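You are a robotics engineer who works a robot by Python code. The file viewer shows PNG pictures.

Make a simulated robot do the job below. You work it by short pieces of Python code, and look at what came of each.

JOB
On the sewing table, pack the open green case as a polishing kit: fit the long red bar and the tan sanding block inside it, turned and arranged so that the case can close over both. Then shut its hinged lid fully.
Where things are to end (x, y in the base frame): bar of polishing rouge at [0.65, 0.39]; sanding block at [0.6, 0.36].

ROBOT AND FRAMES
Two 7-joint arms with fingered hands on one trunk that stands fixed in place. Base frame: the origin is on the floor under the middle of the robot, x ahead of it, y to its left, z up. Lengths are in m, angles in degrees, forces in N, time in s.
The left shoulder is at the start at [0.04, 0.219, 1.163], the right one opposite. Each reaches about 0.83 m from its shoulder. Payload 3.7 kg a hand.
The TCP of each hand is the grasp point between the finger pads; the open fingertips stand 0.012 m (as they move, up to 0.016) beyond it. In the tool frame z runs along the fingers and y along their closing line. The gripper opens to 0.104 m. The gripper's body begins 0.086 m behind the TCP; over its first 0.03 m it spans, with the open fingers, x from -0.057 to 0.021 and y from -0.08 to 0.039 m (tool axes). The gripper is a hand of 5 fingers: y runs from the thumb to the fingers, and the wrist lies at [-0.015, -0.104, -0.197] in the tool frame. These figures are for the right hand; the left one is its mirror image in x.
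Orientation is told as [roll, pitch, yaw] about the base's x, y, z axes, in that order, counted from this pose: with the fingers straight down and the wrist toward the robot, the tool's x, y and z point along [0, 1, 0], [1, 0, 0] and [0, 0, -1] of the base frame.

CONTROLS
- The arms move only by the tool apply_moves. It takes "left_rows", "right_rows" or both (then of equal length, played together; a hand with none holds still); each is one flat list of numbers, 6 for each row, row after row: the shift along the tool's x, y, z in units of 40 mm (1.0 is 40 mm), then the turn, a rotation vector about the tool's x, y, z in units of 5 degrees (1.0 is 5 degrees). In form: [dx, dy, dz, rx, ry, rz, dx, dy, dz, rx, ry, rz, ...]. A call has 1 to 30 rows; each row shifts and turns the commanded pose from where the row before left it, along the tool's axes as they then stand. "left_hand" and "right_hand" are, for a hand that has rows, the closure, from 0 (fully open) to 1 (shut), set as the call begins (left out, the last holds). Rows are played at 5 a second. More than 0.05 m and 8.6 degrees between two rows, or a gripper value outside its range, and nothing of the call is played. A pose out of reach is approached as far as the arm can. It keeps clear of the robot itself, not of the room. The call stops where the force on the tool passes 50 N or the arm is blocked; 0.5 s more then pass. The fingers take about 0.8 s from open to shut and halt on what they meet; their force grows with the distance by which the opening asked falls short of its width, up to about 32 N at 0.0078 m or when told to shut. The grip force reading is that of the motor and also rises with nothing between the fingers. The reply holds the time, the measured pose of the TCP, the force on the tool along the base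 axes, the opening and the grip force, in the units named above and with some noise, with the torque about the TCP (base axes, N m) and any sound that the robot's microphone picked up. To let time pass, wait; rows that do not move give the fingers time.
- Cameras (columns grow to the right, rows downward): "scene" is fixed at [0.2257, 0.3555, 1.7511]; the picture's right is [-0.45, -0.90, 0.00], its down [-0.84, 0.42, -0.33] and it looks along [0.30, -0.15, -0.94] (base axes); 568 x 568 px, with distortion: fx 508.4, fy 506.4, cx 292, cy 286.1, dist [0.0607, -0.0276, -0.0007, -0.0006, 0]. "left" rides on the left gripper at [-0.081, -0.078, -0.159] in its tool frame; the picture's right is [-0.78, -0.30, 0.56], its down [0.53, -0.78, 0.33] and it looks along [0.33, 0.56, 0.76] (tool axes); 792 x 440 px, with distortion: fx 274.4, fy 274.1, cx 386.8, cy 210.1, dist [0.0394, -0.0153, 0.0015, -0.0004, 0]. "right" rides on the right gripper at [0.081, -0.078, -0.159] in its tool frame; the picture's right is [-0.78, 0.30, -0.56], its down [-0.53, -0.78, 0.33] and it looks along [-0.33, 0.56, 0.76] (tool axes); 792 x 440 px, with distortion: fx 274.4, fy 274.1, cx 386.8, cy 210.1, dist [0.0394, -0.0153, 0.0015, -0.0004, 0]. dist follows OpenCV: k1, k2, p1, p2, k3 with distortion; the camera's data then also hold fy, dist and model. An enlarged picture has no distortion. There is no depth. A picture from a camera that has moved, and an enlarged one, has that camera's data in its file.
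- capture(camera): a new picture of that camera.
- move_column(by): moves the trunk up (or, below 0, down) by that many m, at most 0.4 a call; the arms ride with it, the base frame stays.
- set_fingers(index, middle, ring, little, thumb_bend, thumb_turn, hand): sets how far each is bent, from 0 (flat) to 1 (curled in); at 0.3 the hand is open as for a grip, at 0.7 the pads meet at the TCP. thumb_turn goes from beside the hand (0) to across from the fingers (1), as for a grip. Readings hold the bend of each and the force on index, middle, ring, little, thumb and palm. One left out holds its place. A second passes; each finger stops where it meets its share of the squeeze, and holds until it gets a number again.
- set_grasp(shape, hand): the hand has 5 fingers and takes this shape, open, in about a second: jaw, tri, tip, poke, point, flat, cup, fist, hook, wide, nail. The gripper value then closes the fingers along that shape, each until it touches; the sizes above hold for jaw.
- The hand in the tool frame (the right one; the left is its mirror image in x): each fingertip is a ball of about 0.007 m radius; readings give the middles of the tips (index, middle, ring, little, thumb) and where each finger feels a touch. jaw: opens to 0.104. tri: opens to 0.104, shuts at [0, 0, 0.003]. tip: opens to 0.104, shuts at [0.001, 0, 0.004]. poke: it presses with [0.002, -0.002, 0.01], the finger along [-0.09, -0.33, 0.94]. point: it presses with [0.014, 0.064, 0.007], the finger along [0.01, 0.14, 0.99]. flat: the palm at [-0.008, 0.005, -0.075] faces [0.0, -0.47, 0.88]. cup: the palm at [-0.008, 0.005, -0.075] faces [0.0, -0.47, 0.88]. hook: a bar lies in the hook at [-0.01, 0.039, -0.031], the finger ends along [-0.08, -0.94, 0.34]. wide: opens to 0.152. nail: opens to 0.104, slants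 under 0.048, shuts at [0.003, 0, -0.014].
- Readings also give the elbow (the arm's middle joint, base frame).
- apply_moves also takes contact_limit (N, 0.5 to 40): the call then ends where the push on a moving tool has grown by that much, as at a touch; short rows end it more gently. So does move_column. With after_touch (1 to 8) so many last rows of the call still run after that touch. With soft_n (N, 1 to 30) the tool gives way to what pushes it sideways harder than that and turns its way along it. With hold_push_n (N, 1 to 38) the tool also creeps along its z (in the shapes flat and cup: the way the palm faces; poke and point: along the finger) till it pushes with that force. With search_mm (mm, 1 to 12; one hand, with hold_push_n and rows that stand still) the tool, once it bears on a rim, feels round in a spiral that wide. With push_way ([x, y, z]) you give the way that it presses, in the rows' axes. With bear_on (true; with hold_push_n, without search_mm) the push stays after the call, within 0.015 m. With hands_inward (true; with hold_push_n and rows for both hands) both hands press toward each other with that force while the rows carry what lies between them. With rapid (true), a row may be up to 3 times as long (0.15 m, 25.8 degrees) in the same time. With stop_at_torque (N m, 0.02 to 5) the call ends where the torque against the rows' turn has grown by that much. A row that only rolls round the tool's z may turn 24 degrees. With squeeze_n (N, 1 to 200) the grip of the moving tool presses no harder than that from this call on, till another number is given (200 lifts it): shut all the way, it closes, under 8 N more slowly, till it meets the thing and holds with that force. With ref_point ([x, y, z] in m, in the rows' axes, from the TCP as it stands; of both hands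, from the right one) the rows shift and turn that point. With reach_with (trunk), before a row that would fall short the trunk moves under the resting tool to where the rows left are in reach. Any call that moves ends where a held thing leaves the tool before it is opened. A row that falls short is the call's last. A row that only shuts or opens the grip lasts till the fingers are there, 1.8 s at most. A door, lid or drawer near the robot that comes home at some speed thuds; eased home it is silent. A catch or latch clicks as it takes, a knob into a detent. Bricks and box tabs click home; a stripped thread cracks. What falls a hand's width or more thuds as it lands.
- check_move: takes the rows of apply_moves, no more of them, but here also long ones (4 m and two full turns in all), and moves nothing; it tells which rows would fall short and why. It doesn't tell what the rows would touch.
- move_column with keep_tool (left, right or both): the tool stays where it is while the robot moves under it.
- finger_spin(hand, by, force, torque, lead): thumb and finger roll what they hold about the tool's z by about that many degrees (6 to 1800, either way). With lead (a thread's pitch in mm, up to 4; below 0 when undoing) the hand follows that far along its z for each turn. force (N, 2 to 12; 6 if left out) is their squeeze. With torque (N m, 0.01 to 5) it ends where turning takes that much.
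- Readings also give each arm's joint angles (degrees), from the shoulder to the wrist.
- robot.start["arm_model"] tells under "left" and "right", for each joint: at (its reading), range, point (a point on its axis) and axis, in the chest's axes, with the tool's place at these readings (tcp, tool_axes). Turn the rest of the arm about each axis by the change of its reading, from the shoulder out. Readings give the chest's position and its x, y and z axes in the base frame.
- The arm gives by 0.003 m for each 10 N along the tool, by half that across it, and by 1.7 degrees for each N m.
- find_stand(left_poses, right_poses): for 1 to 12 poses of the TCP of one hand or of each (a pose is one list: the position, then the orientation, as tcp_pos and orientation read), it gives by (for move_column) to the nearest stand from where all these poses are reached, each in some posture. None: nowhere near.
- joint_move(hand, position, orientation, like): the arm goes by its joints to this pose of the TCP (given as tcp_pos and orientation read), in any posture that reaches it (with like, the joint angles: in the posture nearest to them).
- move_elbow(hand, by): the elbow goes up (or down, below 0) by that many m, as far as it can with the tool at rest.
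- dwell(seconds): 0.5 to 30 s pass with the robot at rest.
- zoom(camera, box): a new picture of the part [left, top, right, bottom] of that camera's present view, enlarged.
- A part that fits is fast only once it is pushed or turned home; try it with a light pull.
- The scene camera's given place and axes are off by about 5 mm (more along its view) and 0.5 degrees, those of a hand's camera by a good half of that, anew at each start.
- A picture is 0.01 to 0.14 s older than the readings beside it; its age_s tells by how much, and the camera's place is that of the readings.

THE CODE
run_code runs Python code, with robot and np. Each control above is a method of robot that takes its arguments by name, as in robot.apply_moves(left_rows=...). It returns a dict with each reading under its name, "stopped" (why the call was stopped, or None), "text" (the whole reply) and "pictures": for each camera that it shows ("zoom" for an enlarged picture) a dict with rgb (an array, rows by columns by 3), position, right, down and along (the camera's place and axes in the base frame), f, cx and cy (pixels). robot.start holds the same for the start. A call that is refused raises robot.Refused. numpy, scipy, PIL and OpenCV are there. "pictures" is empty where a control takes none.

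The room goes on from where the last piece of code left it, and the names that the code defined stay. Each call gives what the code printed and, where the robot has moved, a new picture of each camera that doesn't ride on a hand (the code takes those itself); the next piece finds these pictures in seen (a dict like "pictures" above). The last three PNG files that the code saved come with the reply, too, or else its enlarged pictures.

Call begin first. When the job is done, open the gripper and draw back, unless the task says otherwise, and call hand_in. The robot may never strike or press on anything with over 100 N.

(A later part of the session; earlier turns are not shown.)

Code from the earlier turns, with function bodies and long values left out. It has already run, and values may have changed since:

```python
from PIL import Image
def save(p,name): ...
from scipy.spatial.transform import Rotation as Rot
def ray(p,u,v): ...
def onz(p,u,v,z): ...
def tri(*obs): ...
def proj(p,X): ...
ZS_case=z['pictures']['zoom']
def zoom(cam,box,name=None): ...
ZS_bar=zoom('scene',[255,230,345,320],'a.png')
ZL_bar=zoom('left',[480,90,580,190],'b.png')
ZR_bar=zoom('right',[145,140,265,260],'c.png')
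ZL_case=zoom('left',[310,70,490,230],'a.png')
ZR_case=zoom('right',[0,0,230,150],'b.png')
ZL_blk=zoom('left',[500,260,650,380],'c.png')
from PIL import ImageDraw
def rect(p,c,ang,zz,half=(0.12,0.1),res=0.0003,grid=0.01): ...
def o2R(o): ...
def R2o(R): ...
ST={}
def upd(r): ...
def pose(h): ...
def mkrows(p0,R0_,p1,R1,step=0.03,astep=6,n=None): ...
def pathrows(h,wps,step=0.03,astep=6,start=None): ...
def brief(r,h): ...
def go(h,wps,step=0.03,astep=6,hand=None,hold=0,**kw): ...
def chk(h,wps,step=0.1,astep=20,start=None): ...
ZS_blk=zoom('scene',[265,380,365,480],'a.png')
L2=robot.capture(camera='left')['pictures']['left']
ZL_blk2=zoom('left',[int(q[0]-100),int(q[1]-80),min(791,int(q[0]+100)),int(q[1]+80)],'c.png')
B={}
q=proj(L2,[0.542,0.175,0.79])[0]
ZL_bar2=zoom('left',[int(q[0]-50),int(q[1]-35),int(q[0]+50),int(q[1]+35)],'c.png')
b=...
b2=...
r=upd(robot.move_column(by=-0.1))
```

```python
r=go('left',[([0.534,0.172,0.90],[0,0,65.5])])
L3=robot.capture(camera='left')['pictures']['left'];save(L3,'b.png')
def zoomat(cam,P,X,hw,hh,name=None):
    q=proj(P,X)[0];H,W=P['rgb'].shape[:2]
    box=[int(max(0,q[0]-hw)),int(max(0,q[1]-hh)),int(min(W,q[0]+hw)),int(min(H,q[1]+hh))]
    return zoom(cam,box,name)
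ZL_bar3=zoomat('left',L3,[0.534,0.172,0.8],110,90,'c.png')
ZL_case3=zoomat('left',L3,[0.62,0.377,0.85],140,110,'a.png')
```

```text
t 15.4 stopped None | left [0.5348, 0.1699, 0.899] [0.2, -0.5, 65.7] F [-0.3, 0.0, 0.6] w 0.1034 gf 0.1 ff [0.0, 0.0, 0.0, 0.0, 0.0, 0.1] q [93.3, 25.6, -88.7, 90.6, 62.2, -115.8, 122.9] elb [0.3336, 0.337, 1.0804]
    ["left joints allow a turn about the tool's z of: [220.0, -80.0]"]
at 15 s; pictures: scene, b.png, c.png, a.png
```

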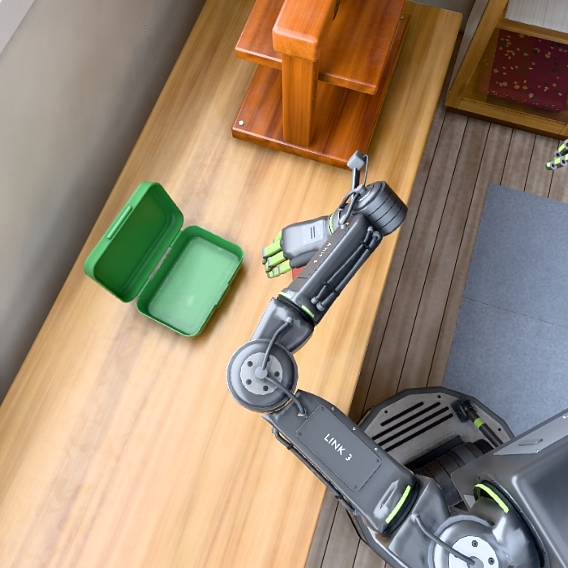

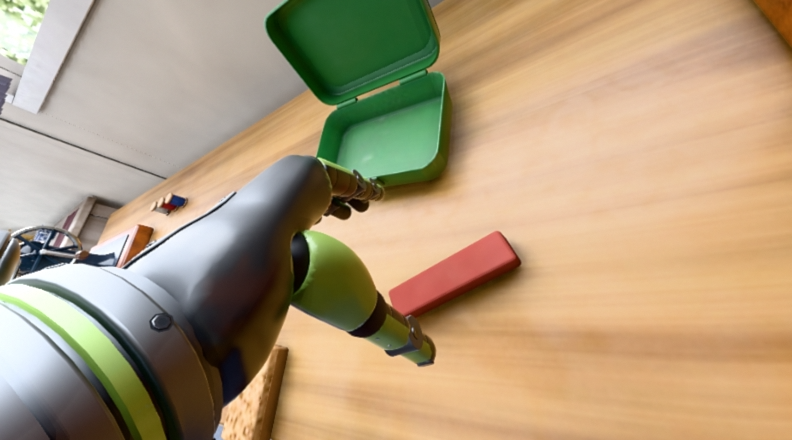

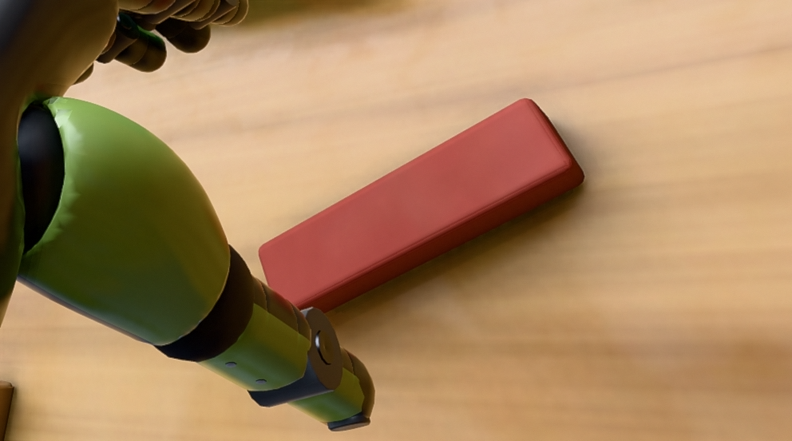

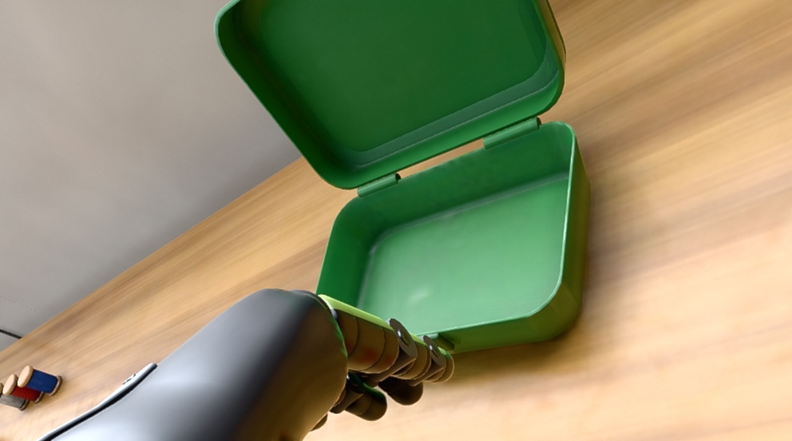

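```python
from scipy.optimize import least_squares
OBS={
'barFL':[('s',ZS_bar,228,87),('l',ZL_bar,330,83),('r',ZR_bar,508,113),('l',ZL_bar2,182,205),('l',ZL_bar3,527,96)],
'barFR':[('s',ZS_bar,322,83),('l',ZL_bar,407,58),('r',ZR_bar,546,161),('l',ZL_bar2,217,110),('l',ZL_bar3,577,163)],
'barNL':[('s',ZS_bar,247,463),('l',ZL_bar,367,339),('r',ZR_bar,222,239),('l',ZL_bar2,597,220),('l',ZL_bar3,257,248)],
'barNR':[('s',ZS_bar,346,459),('l',ZL_bar,456,319),('r',ZR_bar,270,293),('l',ZL_bar2,630,103)],
'barNRb':[('s',ZS_bar,345,480),('l',ZL_bar,463,346),('r',ZR_bar,273,312),('l',ZL_bar2,669,160)],
'barNLb':[('s',ZS_bar,249,485),('l',ZL_bar,380,366),('l',ZL_bar2,634,269),('r',ZR_bar,226,261)],
'hA1':[('s',ZS_case,190,388),('r',ZR_case,180,79),('l',ZL_case3,358,192)],
'hA2':[('s',ZS_case,224,339),('r',ZR_case,298,107),('l',ZL_case,357,280),('l',ZL_case3,398,178)],
'hB1':[('s',ZS_case,283,246),('r',ZR_case,489,157),('l',ZL_case,400,198),('l',ZL_case3,484,143)],
'hB2':[('s',ZS_case,314,200),('r',ZR_case,575,177),('l',ZL_case,421,158),('l',ZL_case3,540,122)],
'latch1':[('s',ZS_case,410,411),('r',ZR_case,321,341),('l',ZL_case,501,309)],
'latch2':[('s',ZS_case,446,351),('r',ZR_case,454,356),('l',ZL_case,531,251)],
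'tab1':[('s',ZS_case,110,222),('l',ZL_case,219,180)],
'tab2':[('s',ZS_case,174,133),('l',ZL_case,262,98)],
'blkFR':[('s',ZS_blk,168,119),('l',ZL_blk,247,63),('l',ZL_blk2,250,277)],
'blkNR':[('s',ZS_blk,479,258),('l',ZL_blk,583,196),('l',ZL_blk2,485,37)],
'blkNL':[('s',ZS_blk,404,449),('l',ZL_blk,518,368),('l',ZL_blk2,730,91)],
'blkFL':[('s',ZS_blk,89,298),('l',ZL_blk,190,201),('l',ZL_blk2,448,365)],
}
CAL={c:np.zeros(6) for c in 'slr'}
def corr(p,c,cal=None):
    k=(cal or CAL)[c];M=np.stack([p['right'],p['down'],p['along']],1)
    M2=M@Rot.from_rotvec(k[3:]).as_matrix()
    q=dict(p);q['position']=np.array(p['position'])+M@k[:3];q['right'],q['down'],q['along']=M2.T
    return q
def BA():
    names=list(OBS);X0=np.concatenate([tri(*[o[1:] for o in OBS[n]])[0] for n in names])
    sig={'s':[.005,.005,.008]+[np.radians(.4)]*3,'l':[.003]*3+[np.radians(.25)]*3,'r':[.003]*3+[np.radians(.25)]*3}
    def f(x):
        cal={c:x[6*i:6*i+6] for i,c in enumerate('slr')};res=[cal[c]/np.array(sig[c]) for c in 'slr']
        for j,n in enumerate(names):
            X=x[18+3*j:21+3*j]
            for c,p,u,v in OBS[n]:
                o,d=ray(corr(p,c,cal),u,v);e=X-o;res.append((e-d*(e@d))/0.001)
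        return np.concatenate(res)
    s=least_squares(f,np.r_[np.zeros(18),X0],x_scale=0.003)
    for i,c in enumerate('slr'): CAL[c]=s.x[6*i:6*i+6];print(c,CAL[c][:3]*1000,np.degrees(CAL[c][3:]))
    print('rms',np.sqrt(np.mean(s.fun[18:]**2)))
    P={n:s.x[18+3*j:21+3*j] for j,n in enumerate(names)}
    for n in P: print(n,P[n])
    return P
P=BA()
```

```text
s [  2.2244   0.8752 -10.4279] [0.0109 0.4781 0.2925]
l [-0.1017  3.2858 -0.8621] [-0.0406  0.219  -0.4031]
r [ 0.7414  4.5685 -0.1054] [-0.266   0.053  -0.0894]
rms 0.3249585803594433
barFL [0.6002 0.1579 0.805 ]
barFR [0.5889 0.13   0.804 ]
barNL [0.4832 0.2102 0.8042]
barNR [0.4709 0.1824 0.8054]
barNRb [0.4714 0.1818 0.7792]
barNLb [0.4831 0.2095 0.779 ]
hA1 [0.6267 0.4769 0.8229]
hA2 [0.6503 0.4435 0.8224]
hB1 [0.6951 0.3796 0.8235]
hB2 [0.7195 0.3471 0.8222]
latch1 [0.5444 0.3499 0.8211]
latch2 [0.5738 0.3104 0.8202]
tab1 [0.6894 0.4648 0.9578]
tab2 [0.7273 0.4077 0.9606]
blkFR [0.3155 0.2957 0.8043]
blkNR [0.2309 0.2272 0.806 ]
blkNL [0.192  0.2755 0.8056]
blkFL [0.2771 0.3435 0.8045]
at 15 s; pictures: none, as the robot has not moved
```

```python
C0=np.array([0.616,0.371]);A0=-54.4
e1=np.array([np.cos(np.radians(A0)),np.sin(np.radians(A0)),0]);e2=np.array([-e1[1],e1[0],0]);ez=np.array([0,0,1.])
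def cw(u,v,z): return np.array([C0[0],C0[1],z])+u*e1+v*e2
def wc(X): d=np.array(X,float)[:2]-C0; return np.array([d@e1[:2],d@e2[:2]]+list(X[2:]))
print('bar target',wc([0.65,0.39]),'block target',wc([0.6,0.36]))
for n in ('hA1','hA2','hB1','hB2','latch1','latch2','tab1','tab2'): print(n,wc(P[n]))
rect(corr(ZS_case,'s'),C0,A0,0.822).save('a.png');rect(corr(ZR_case,'r'),C0,A0,0.822).save('b.png');rect(corr(ZS_case,'s'),C0,A0,0.781).save('c.png')
```

```text
bar target [0.0043 0.0387] block target [-0.0004 -0.0194]
hA1 [-0.0799  0.0703  0.8229]
hA2 [-0.0389  0.0701  0.8224]
hB1 [0.0391 0.0693 0.8235]
hB2 [0.0797 0.0703 0.8222]
latch1 [-0.0245 -0.0705  0.8211]
latch2 [ 0.0247 -0.0696  0.8202]
tab1 [-0.0335  0.1143  0.9578]
tab2 [0.035  0.1119 0.9606]
at 15 s; pictures: a.png, b.png, c.png
```

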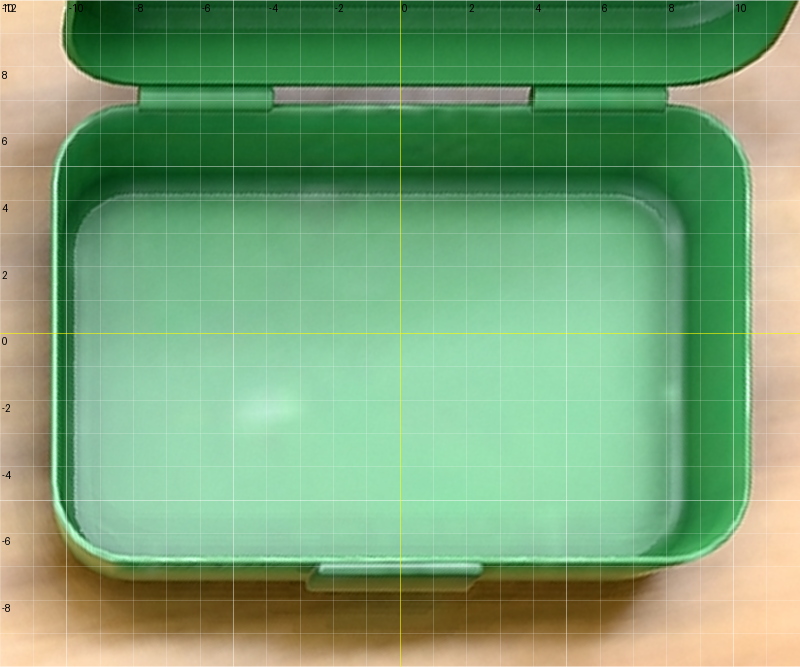

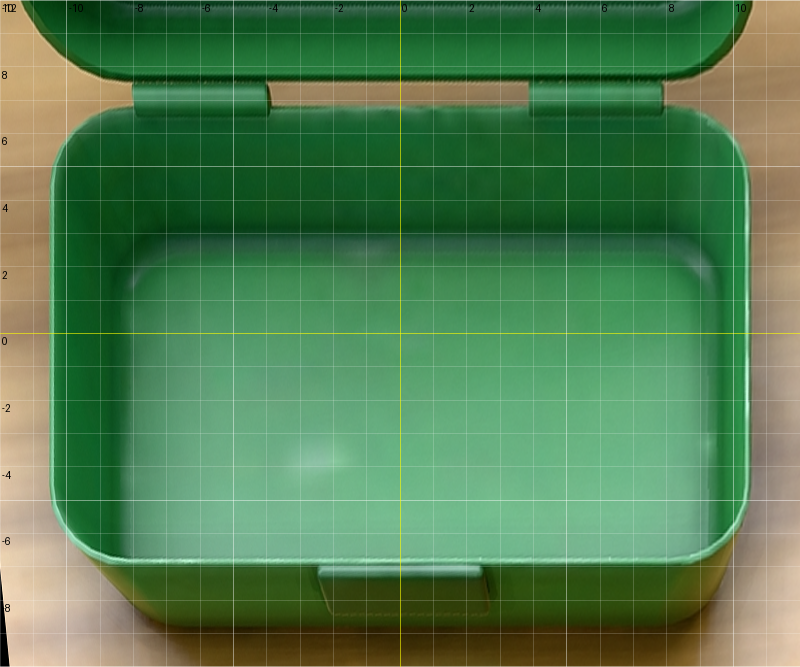

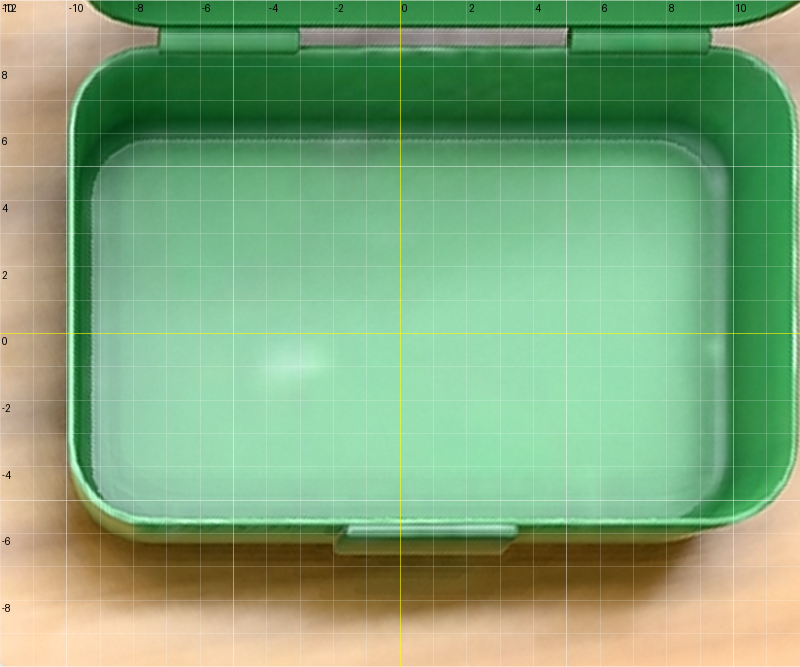

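```python
BC=np.array([0.5358,0.170,0.0])
xb=o2R([0,0,66])[:,0]
G=BC-0.004*xb
r=go('left',[([G[0],G[1],0.83],[0,0,66])],hand=0.4,step=0.015)
print(r['left_fingertips'])
r=go('left',[([G[0],G[1],0.799],[0,0,66])],step=0.006,contact_limit=4)
L4=corr(robot.capture(camera='left')['pictures']['left'],'l');save(L4,'b.png')
```

```text
t 17.5 stopped None | left [0.5386, 0.1696, 0.8293] [0.0, 0.1, 65.4] F [0.3, 0.5, 0.0] w 0.063 gf 0.1 ff [0.0, 0.0, 0.1, 0.0, 0.1, 0.0] q [94.4, 24.5, -102.4, 89.4, 65.7, -103.2, 128.8] elb [0.335, 0.3352, 1.0825]
    ["left joints allow a turn about the tool's z of: [260.0, -70.0]"]
[[-0.0062, 0.0374, 0.0035], [0.0108, 0.0381, 0.0039], [0.0269, 0.0397, -0.0006], [0.0416, 0.0412, -0.0117], [-0.0002, -0.0392, 0.0031]]
t 19.2 stopped None | left [0.5387, 0.1681, 0.7993] [0.2, 0.1, 66.2] F [0.1, 0.7, 0.3] w 0.063 gf 0.1 ff [0.0, 0.0, 0.0, 0.0, 0.0, 0.0] q [91.1, 23.4, -104.2, 87.7, 63.9, -100.8, 131.0] elb [0.3389, 0.328, 1.067]
    ["left joints allow a turn about the tool's z of: [260.0, -70.0]"]
at 19 s; pictures: scene, b.png
```

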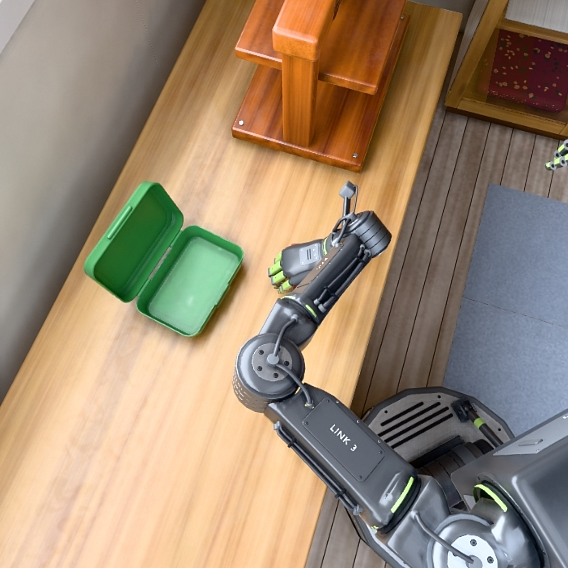

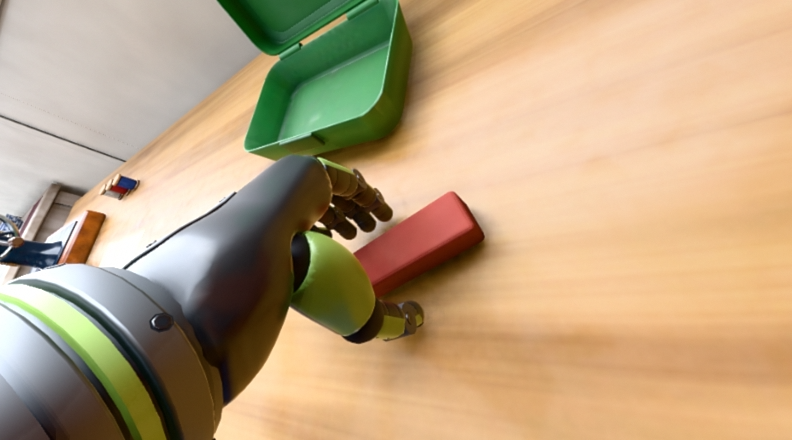

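```python
r=go('left',[([G[0],G[1],0.796],[0,0,66])],step=0.003,contact_limit=4)
r=upd(robot.apply_moves(left_rows=[0]*6*6,left_hand=1.0,squeeze_n=15));brief(r,'left');print(r['left_fingertips'],r['left_bend'])
L5=corr(robot.capture(camera='left')['pictures']['left'],'l');save(L5,'a.png')
p,_=pose('left')
r=go('left',[(p+[0,0,0.03],None)],step=0.008,hold=3)
L6=corr(robot.capture(camera='left')['pictures']['left'],'l');save(L6,'b.png')
```

```text
t 20.1 stopped None | left [0.5402, 0.1687, 0.795] [-0.4, 0.1, 65.8] F [0.2, 0.0, -0.6] w 0.063 gf 0.2 ff [0.0, 0.0, 0.1, 0.0, 0.1, 0.1] q [90.8, 23.5, -104.4, 87.9, 63.1, -100.2, 131.2] elb [0.3407, 0.3264, 1.0628]
    ["left joints allow a turn about the tool's z of: [100.0, -70.0]"]
t 23.1 stopped None | left [0.5402, 0.1687, 0.7951] [-0.5, 0.1, 65.8] F [0.8, 0.2, 0.0] w 0.0237 gf 14.7 ff [9.0, 2.8, 1.5, 1.6, 14.7, 0.0] q [90.8, 23.5, -104.4, 88.0, 63.0, -100.2, 131.3] elb [0.3407, 0.3264, 1.0628]
    ["left joints allow a turn about the tool's z of: [100.0, -70.0]"]
[[-0.0062, 0.0186, 0.0047], [0.0109, 0.0186, 0.0022], [0.0277, 0.0176, 0.0001], [0.0428, 0.0159, -0.0126], [-0.0013, -0.024, 0.0023]] [0.61, 0.62, 0.63, 0.65, 0.58, 1.0]
t 24.6 stopped None | left [0.5395, 0.1687, 0.8262] [-0.3, 0.0, 66.0] F [-0.7, 0.6, -1.9] w 0.0238 gf 14.8 ff [9.0, 2.5, 1.6, 1.3, 14.6, 0.0] q [93.3, 24.1, -102.3, 88.8, 64.9, -103.0, 129.6] elb [0.3366, 0.3306, 1.0777]
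    ["left joints allow a turn about the tool's z of: [260.0, -70.0]"]
at 25 s; pictures: scene, a.png, b.png
```

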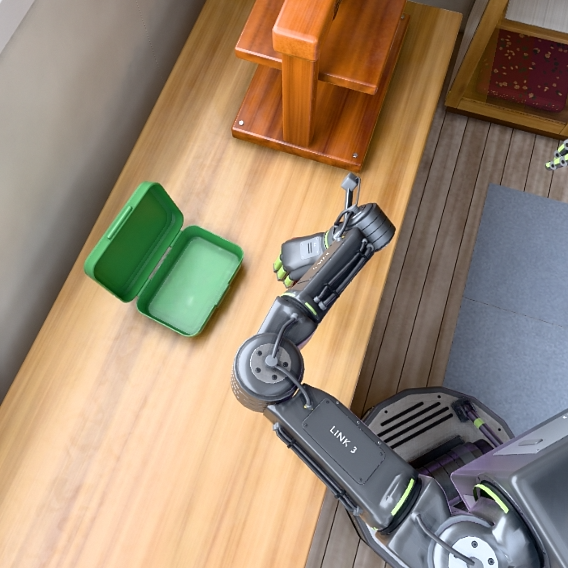

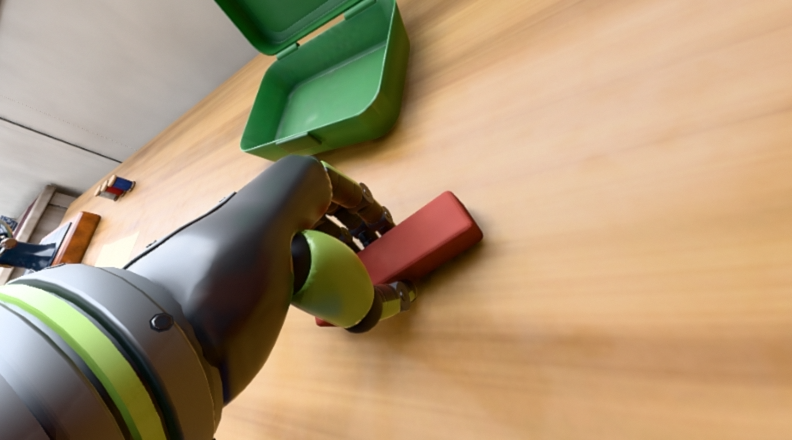

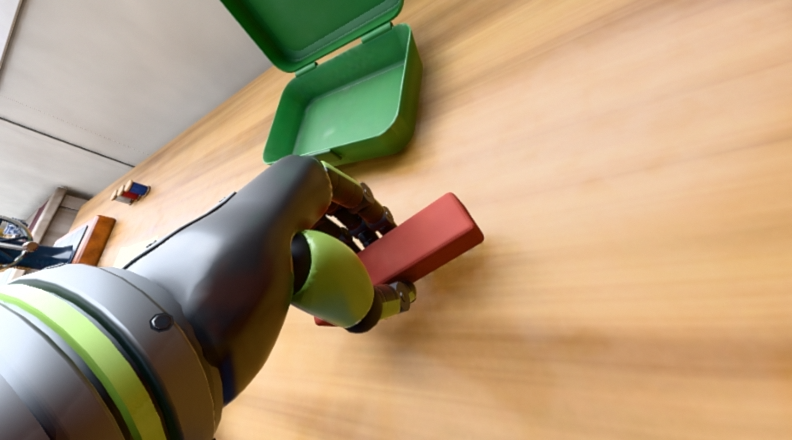

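```python
YB=A0+90
p,_=pose('left')
r=go('left',[([p[0],p[1],0.875],[0,0,66]),(cw(0.008,0.015,0.875),[0,0,YB])],step=0.02,astep=4,hold=2)
L7=corr(robot.capture(camera='left')['pictures']['left'],'l');save(L7,'b.png')
Z=zoom('left',[280,80,560,360],'c.png')
print(r['left_fingertips'])
```

```text
t 29.0 stopped None | left [0.632, 0.3718, 0.8756] [0.0, -0.2, 35.7] F [0.8, -0.2, -0.7] w 0.023 gf 15.5 ff [10.2, 2.6, 0.7, 1.9, 15.5, 0.1] q [99.0, 47.1, -103.7, 75.2, 62.8, -69.6, 70.8] elb [0.2684, 0.437, 1.0972]
    ["left joints allow a turn about the tool's z of: [90.0, -70.0]"]
[[-0.0058, 0.018, 0.0043], [0.0106, 0.0183, 0.0034], [0.0269, 0.0168, 0.0], [0.0447, 0.015, -0.0119], [-0.0013, -0.024, 0.0023]]
at 29 s; pictures: scene, b.png, c.png
```

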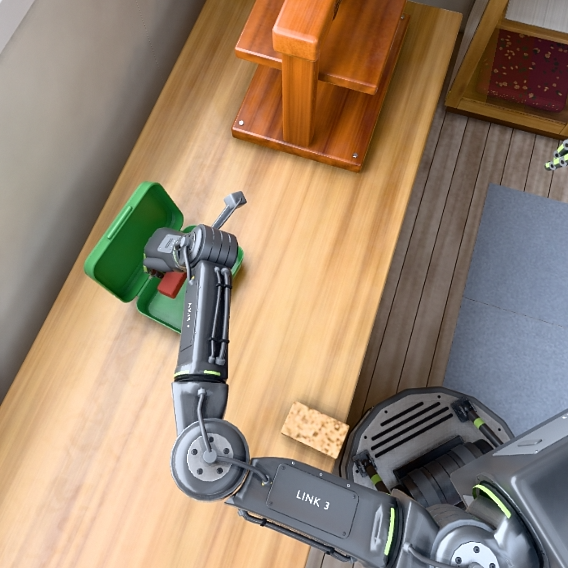

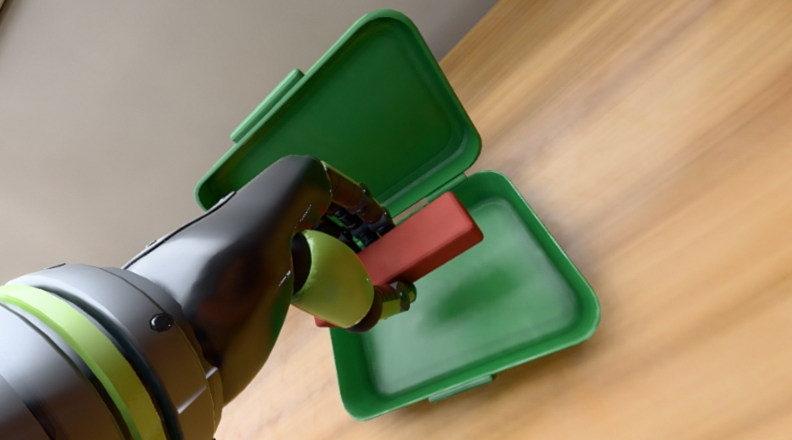

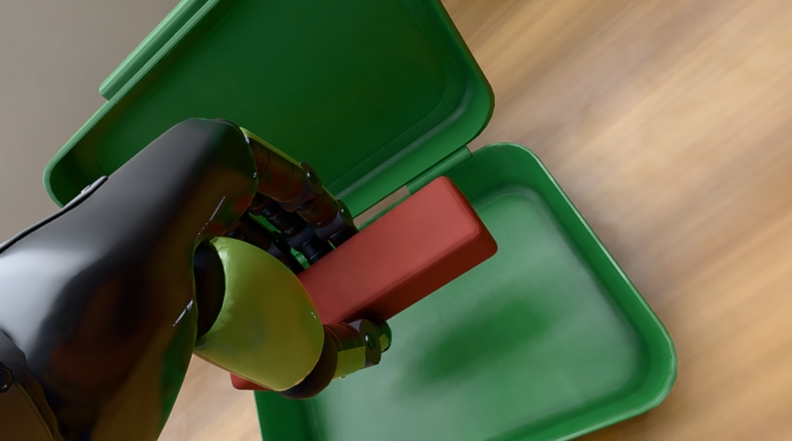

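```python
Zc=corr(Z,'l')
def rr(hu,hv,rad,z,n=8):
    pts=[]
    for (su,sv,a0) in [(1,1,0),(-1,1,90),(-1,-1,180),(1,-1,270)]:
        for a in np.radians(np.linspace(a0,a0+90,n)):
            pts.append(cw(su*(hu-rad)+rad*np.cos(a),sv*(hv-rad)+rad*np.sin(a),z))
    pts.append(pts[0]);pts=np.array(pts)
    out=[]
    for a,b in zip(pts[:-1],pts[1:]): out+=list(np.linspace(a,b,6)[:-1])
    return np.array(out+[pts[-1]])
def overlay(p,curves,name):
    im=Image.fromarray(np.asarray(p['rgb']).astype(np.uint8));d=ImageDraw.Draw(im)
    for c in curves: d.line([tuple(x) for x in proj(p,c)],fill=(255,255,0))
    im.save(name)
overlay(Zc,[rr(0.104,0.068,0.024,0.822),rr(0.093,0.058,0.015,0.781)],'a.png')
p,R=pose('left')
def toolplane(P_,u,v,ax,val,ps=None):
    p,R=ps or pose('left');o,d=ray(P_,u,v);o=R.T@(o-p);d=R.T@d
    return o+d*(val-o[ax])/d[ax]
for u,v in [(243,127),(306,163),(345,203),(356,228)]: print(toolplane(Zc,u,v,0,-0.010))
for u,v in [(444,175),(480,229),(497,250)]: print(toolplane(Zc,u,v,0,-0.060))
```

```text
[-0.01    0.0482 -0.0615]
[-0.01    0.052  -0.0206]
[-0.01    0.0394  0.0055]
[-0.01    0.0247  0.0072]
[-0.06    0.0147 -0.0059]
[-0.06   -0.0074  0.0075]
[-0.06   -0.0132  0.0214]
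at 29 s; pictures: a.png
```

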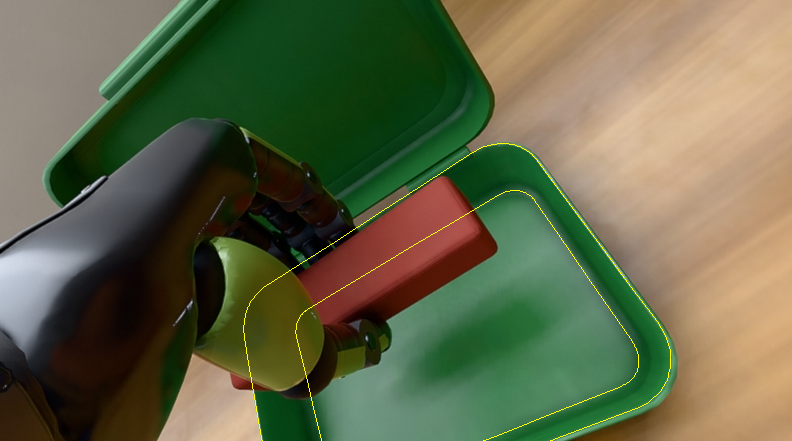

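```python
r=go('left',[(cw(0.008,0.007,0.86),[0,0,YB]),(cw(0.008,0.007,0.815),[0,0,YB])],step=0.01,contact_limit=3)
L8=corr(robot.capture(camera='left')['pictures']['left'],'l');save(L8,'b.png')
if not r['stopped']:
    r=go('left',[(cw(0.008,0.007,0.794),[0,0,YB])],step=0.002,contact_limit=3)
print(wc(pose('left')[0]))
Z=zoom('left',[280,80,560,360],'c.png')
```

```text
t 31.9 stopped None | left [0.6272, 0.3702, 0.8129] [-0.2, 0.5, 35.6] F [-0.3, 0.4, -2.3] w 0.0236 gf 15.4 ff [9.8, 2.8, 0.9, 1.5, 14.9, 0.1] q [94.7, 47.0, -107.3, 75.9, 60.4, -64.0, 75.9] elb [0.2699, 0.4396, 1.0725]
    ["left joints allow a turn about the tool's z of: [90.0, -70.0]"]
t 34.3 stopped stopped in row 9 (left hand): the force on the tool changed by as much as was asked; the commanded pose now lies on the row's line, as far along as the tool got | left [0.6266, 0.3674, 0.7999] [0.0, 0.1, 35.7] F [0.0, 0.7, -0.1] w 0.0237 gf 14.8 ff [10.2, 3.6, 0.8, 0.9, 15.2, 0.0] q [93.2, 46.6, -107.4, 76.2, 58.6, -63.4, 77.7] elb [0.2714, 0.437, 1.068]
    ["left joints allow a turn about the tool's z of: [100.0, -70.0]", "stopped in row 9 (left hand): the force on the tool changed by as much as was asked; the commanded pose now lies on the row's line, as far along as the tool got"]
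[0.0091 0.0065 0.7999]
at 34 s; pictures: scene, b.png, c.png
```

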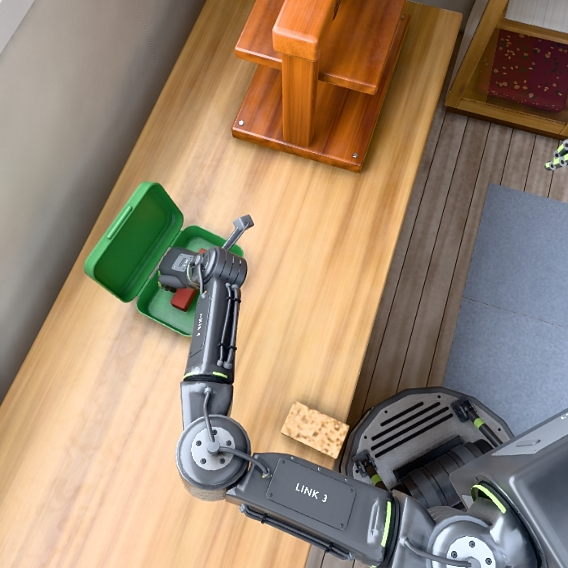

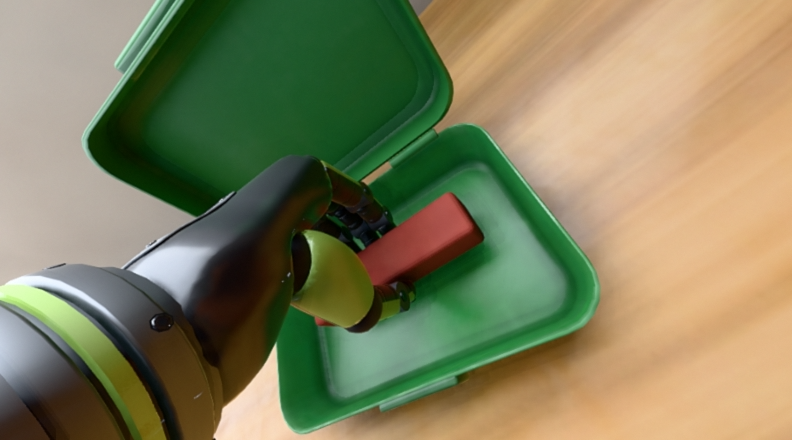

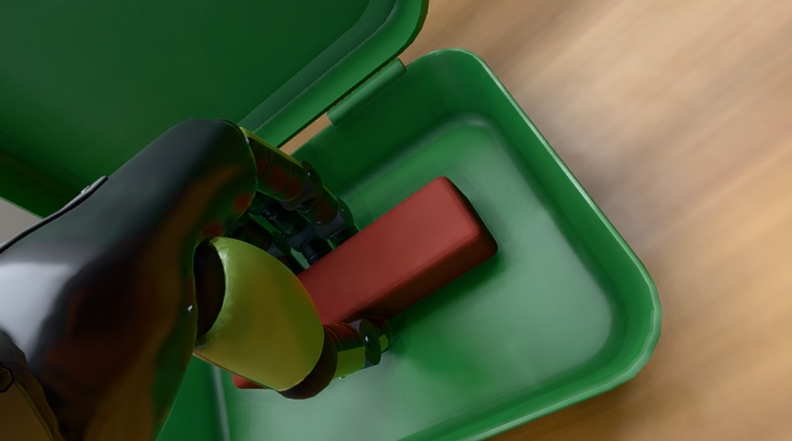

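```python
r=upd(robot.apply_moves(left_rows=[0]*6*4,left_hand=0.655));brief(r,'left');print(r['left_fingertips'])
r=go('left',[(cw(0.009,0.006,0.85),[0,0,YB])],step=0.008,contact_limit=4)
r=go('left',[(cw(0.014,-0.092,0.86),[0,0,YB])],step=0.015)
r=upd(robot.apply_moves(left_rows=[0]*6*4,left_hand=0.0));brief(r,'left');print(r['left_fingertips'])
L9=corr(robot.capture(camera='left')['pictures']['left'],'l');overlay(L9,[rr(0.104,0.068,0.024,0.822)],'a.png')
Z9=corr(zoom('left',[260,40,560,340],'c.png'),'l')
rect(L9,C0,A0,0.808).save('b.png')
```

```text
t 35.8 stopped None | left [0.6268, 0.3672, 0.7996] [0.1, 0.0, 35.7] F [0.0, -0.8, 0.2] w 0.0344 gf 0.1 ff [0.0, 0.1, 0.0, 0.1, 0.1, 0.0] q [93.1, 46.5, -107.4, 76.1, 58.5, -63.4, 77.7] elb [0.2714, 0.437, 1.068]
    ["left joints allow a turn about the tool's z of: [100.0, -70.0]"]
[[-0.0057, 0.0251, 0.0039], [0.0111, 0.0253, 0.0041], [0.0281, 0.0265, 0.0003], [0.0431, 0.0275, -0.0121], [-0.0012, -0.0268, 0.0032]]
t 38.3 stopped None | left [0.6256, 0.3666, 0.8496] [0.1, 0.0, 35.7] F [0.5, -0.6, -1.0] w 0.0343 gf 0.1 ff [0.0, 0.1, 0.1, 0.0, 0.0, 0.0] q [97.4, 47.7, -104.7, 77.5, 61.2, -68.5, 73.7] elb [0.2685, 0.4406, 1.0853]
    ["left joints allow a turn about the tool's z of: [100.0, -70.0]"]
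t 40.3 stopped None | left [0.5489, 0.3074, 0.8612] [0.1, 0.0, 35.7] F [-0.2, -0.1, 0.6] w 0.0343 gf 0.0 ff [0.0, 0.0, 0.0, 0.1, 0.1, 0.0] q [100.8, 52.8, -105.0, 101.8, 57.7, -80.1, 89.4] elb [0.2456, 0.4594, 1.098]
    ["left joints allow a turn about the tool's z of: [170.0, -130.0]"]
t 46.0 stopped None | left [0.5486, 0.3078, 0.8609] [0.1, 0.0, 35.7] F [0.0, 1.0, 0.1] w 0.097 gf 0.0 ff [0.0, 0.1, 0.1, 0.1, 0.1, 0.0] q [100.8, 52.8, -105.0, 101.8, 57.7, -80.1, 89.3] elb [0.245, 0.461, 1.0961]
    ["left joints allow a turn about the tool's z of: [170.0, -130.0]"]
[[-0.0049, 0.0589, 0.0033], [0.0115, 0.0588, 0.0039], [0.0269, 0.0593, 0.0], [0.043, 0.0557, -0.0174], [0.0003, -0.0592, 0.0026]]
at 47 s; pictures: scene, a.png, c.png, b.png
```

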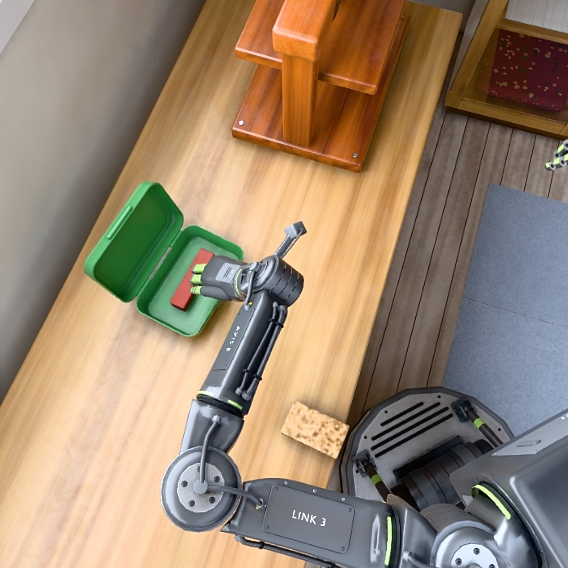

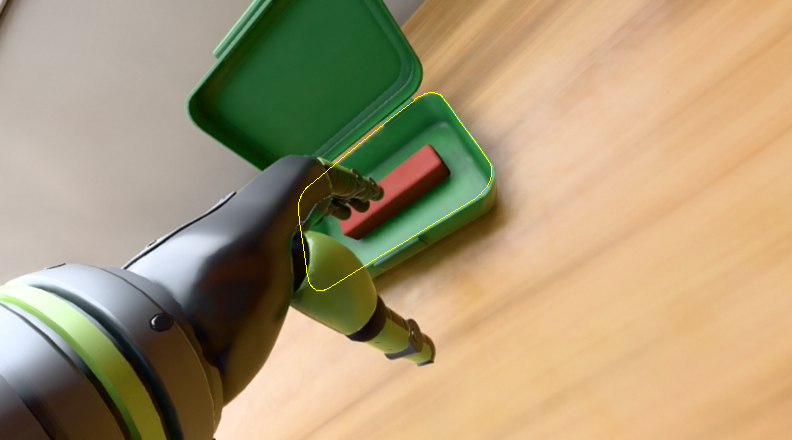

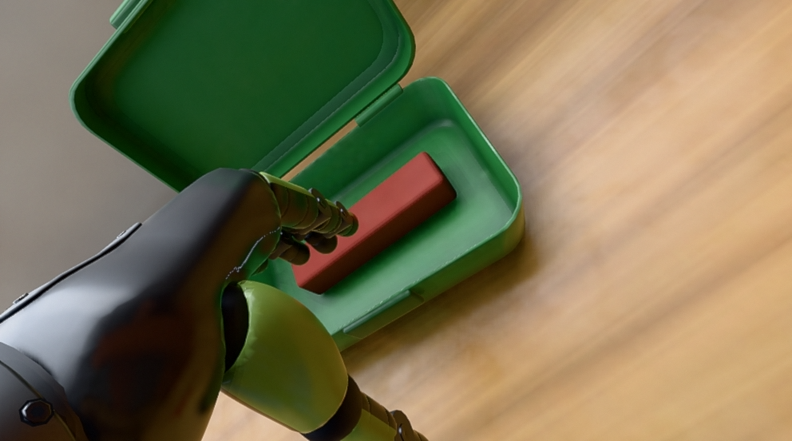

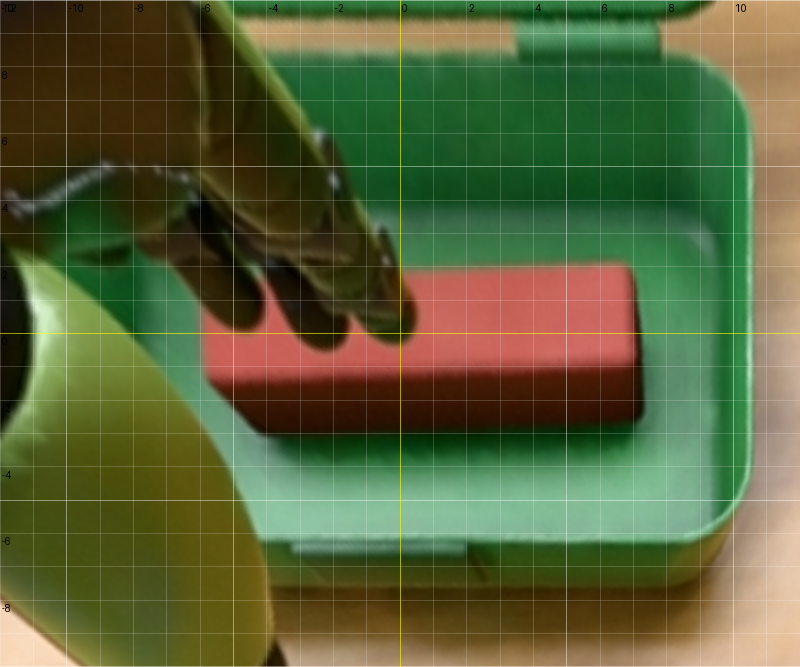

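```python
r=upd(robot.set_fingers(index=0.23,middle=0.23,ring=0.23,little=0.3,hand='left'));brief(r,'left');print(r['left_fingertips'],r['left_bend'])
Z=corr(zoom('left',[280,110,440,250],'c.png'),'l')
```

```text
t 50.3 stopped None | left [0.5486, 0.3078, 0.8609] [0.1, 0.0, 35.7] F [0.3, 0.8, 0.8] w 0.1102 gf 0.0 ff [0.1, 0.0, 0.0, 0.2, 0.1, 0.0] q [100.8, 52.8, -105.0, 101.8, 57.7, -80.1, 89.3] elb [0.245, 0.461, 1.0961]
[[-0.0069, 0.0664, 0.0], [0.0101, 0.0711, 0.0019], [0.0279, 0.0695, -0.0033], [0.043, 0.0557, -0.0174], [0.0003, -0.0592, 0.0026]] [0.25, 0.23, 0.23, 0.31, 0.25, 0.97]
at 50 s; pictures: scene, c.png
```

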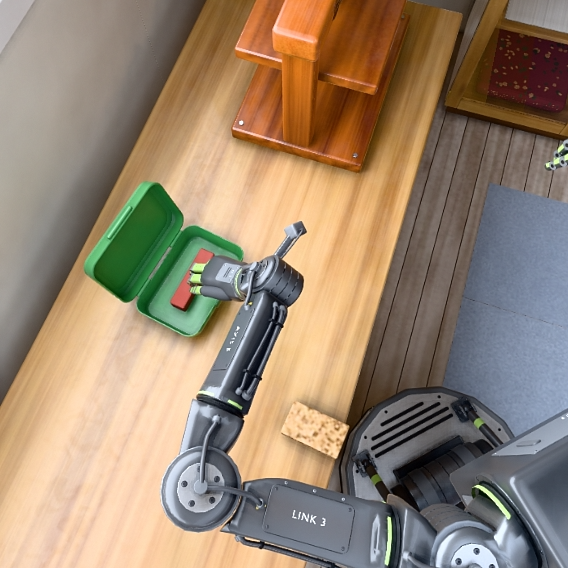

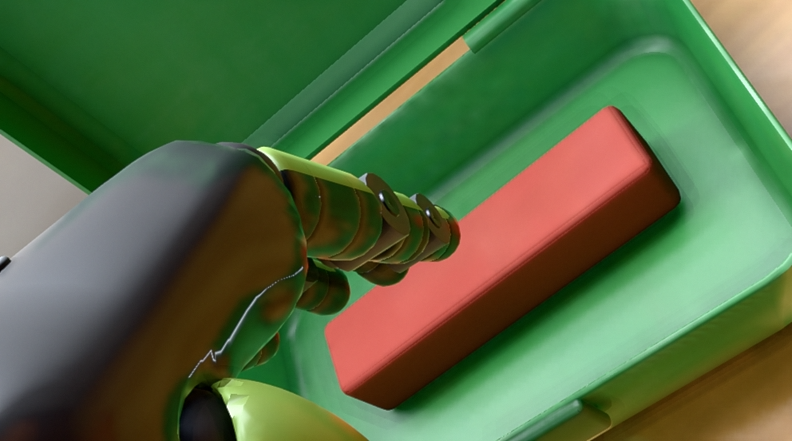

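```python
r=upd(robot.set_fingers(index=0.205,middle=0.25,ring=0.225,hand='left'));print(r['left_fingertips'],r['left_bend'])
r=go('left',[(cw(0.016,-0.103,0.85),[0,0,YB]),(cw(0.016,-0.103,0.796),[0,0,YB])],step=0.006,contact_limit=3)
def tips(h='left'):
    p,R=pose(h);return np.array([wc(p+R@np.array(t)) for t in ST[h+'_fingertips']])
print(tips())
Z=corr(zoom('left',[260,40,560,380],'c.png'),'l')
```

```text
[[-0.0077, 0.0732, -0.0037], [0.0108, 0.0675, 0.0032], [0.0293, 0.0711, -0.004], [0.043, 0.0557, -0.0174], [0.0003, -0.0592, 0.0026]] [0.2, 0.25, 0.22, 0.31, 0.34, 0.97]
t 54.4 stopped None | left [0.5429, 0.2979, 0.7958] [-0.1, -0.1, 35.3] F [0.1, 0.6, 0.8] w 0.1176 gf 0.1 ff [0.0, 0.0, 0.0, 0.0, 0.0, 0.1] q [94.9, 51.3, -108.7, 102.5, 51.4, -75.4, 96.3] elb [0.2533, 0.456, 1.0734]
    ["left joints allow a turn about the tool's z of: [180.0, -120.0]"]
[[ 0.025  -0.0288  0.7996]
 [ 0.0064 -0.0344  0.7927]
 [-0.012  -0.0307  0.7999]
 [-0.0259 -0.0461  0.8132]
 [ 0.0163 -0.1612  0.7931]]
at 54 s; pictures: scene, c.png
```

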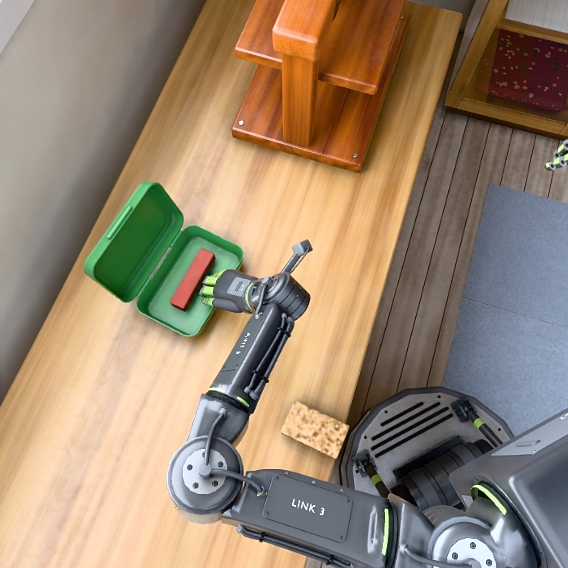

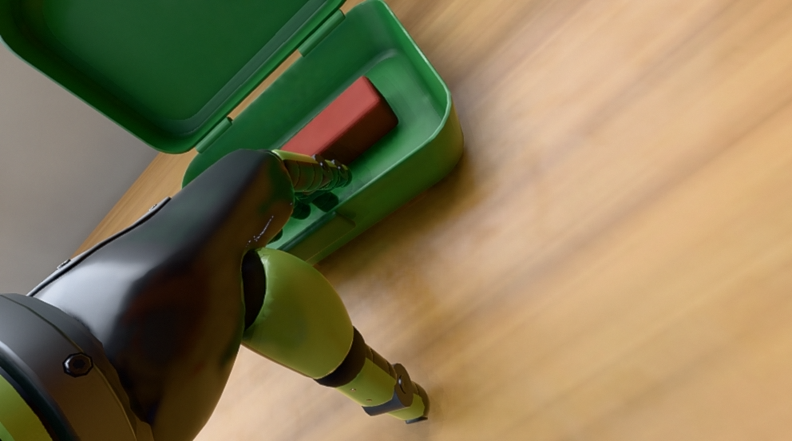

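```python
r=go('left',[(cw(0.015,-0.078,0.795),[0,0,YB-0.5])],step=0.003,contact_limit=5)
print(tips())
ZS=corr(zoom('scene',[125,215,255,345]),'s');rect(ZS,C0,A0,0.808).save('a.png')
Z=corr(zoom('left',[260,40,560,380]),'l');overlay(Z,[rr(0.104,0.068,0.024,0.822)],'c.png')
```

```text
t 56.7 stopped None | left [0.561, 0.3123, 0.7956] [-0.2, 0.0, 35.5] F [0.0, -0.4, 0.0] w 0.1171 gf 0.2 ff [0.0, 0.0, 0.4, 0.0, 0.1, 0.0] q [94.3, 51.1, -108.1, 97.5, 52.2, -72.7, 92.5] elb [0.2543, 0.4534, 1.0677]
    ["left joints allow a turn about the tool's z of: [150.0, -110.0]"]
[[ 0.0232 -0.007   0.7994]
 [ 0.005  -0.0114  0.7924]
 [-0.0135 -0.0077  0.7995]
 [-0.0273 -0.0231  0.8128]
 [ 0.0153 -0.1381  0.793 ]]
at 57 s; pictures: scene, a.png, c.png
```

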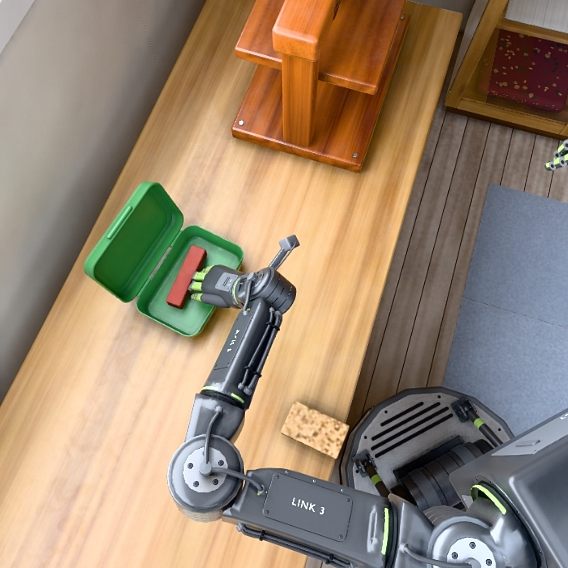

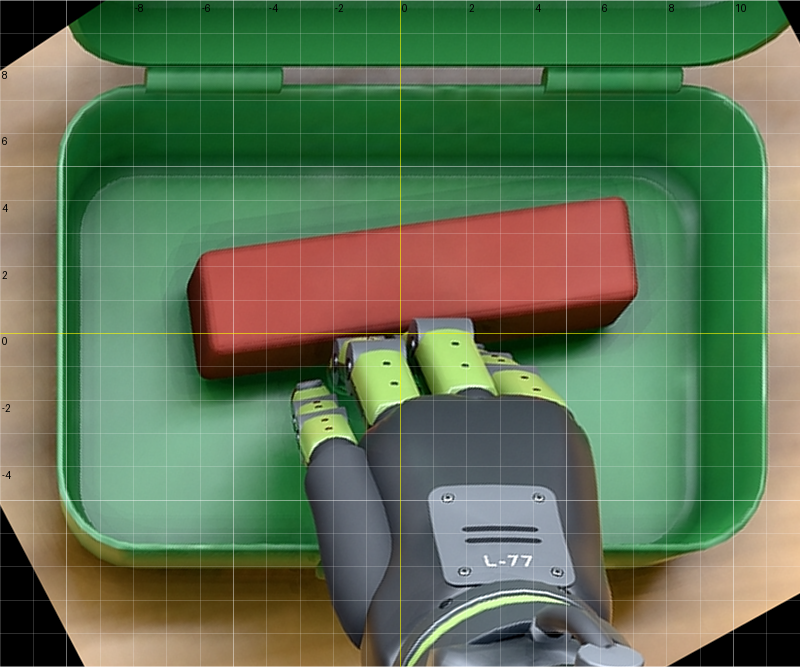

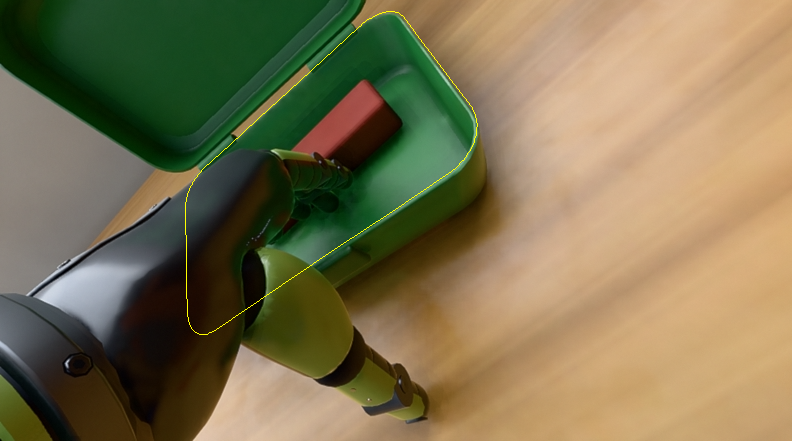

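```python
def tcp_for(pt_tool,Xw,o): return np.array(Xw)-o2R(o)@np.array(pt_tool)
mid=[0.0108,0.0675,0.0032]
o1=[0,0,YB-7]
r=go('left',[(tcp_for(mid,cw(0.005,-0.002,0.792),o1),o1),(tcp_for(mid,cw(0.005,0.005,0.792),o1),o1)],step=0.003,astep=1.5,contact_limit=5)
print(tips())
ZS=corr(zoom('scene',[125,215,255,345]),'s');rect(ZS,C0,A0,0.808).save('a.png')
```

```text
t 58.8 stopped None | left [0.5691, 0.3285, 0.7941] [-0.2, 0.0, 28.4] F [-1.0, -0.3, 0.0] w 0.1177 gf 0.6 ff [0.1, 0.0, 0.4, 0.0, 0.1, 0.1] q [96.0, 53.5, -110.3, 95.6, 53.7, -65.1, 83.5] elb [0.2436, 0.4642, 1.071]
    ["left joints allow a turn about the tool's z of: [130.0, -110.0]"]
[[ 0.0235  0.0083  0.7985]
 [ 0.005   0.0054  0.7909]
 [-0.0118  0.012   0.7982]
 [-0.0289 -0.0023  0.8128]
 [-0.0005 -0.1216  0.7915]]
at 59 s; pictures: scene, a.png
```

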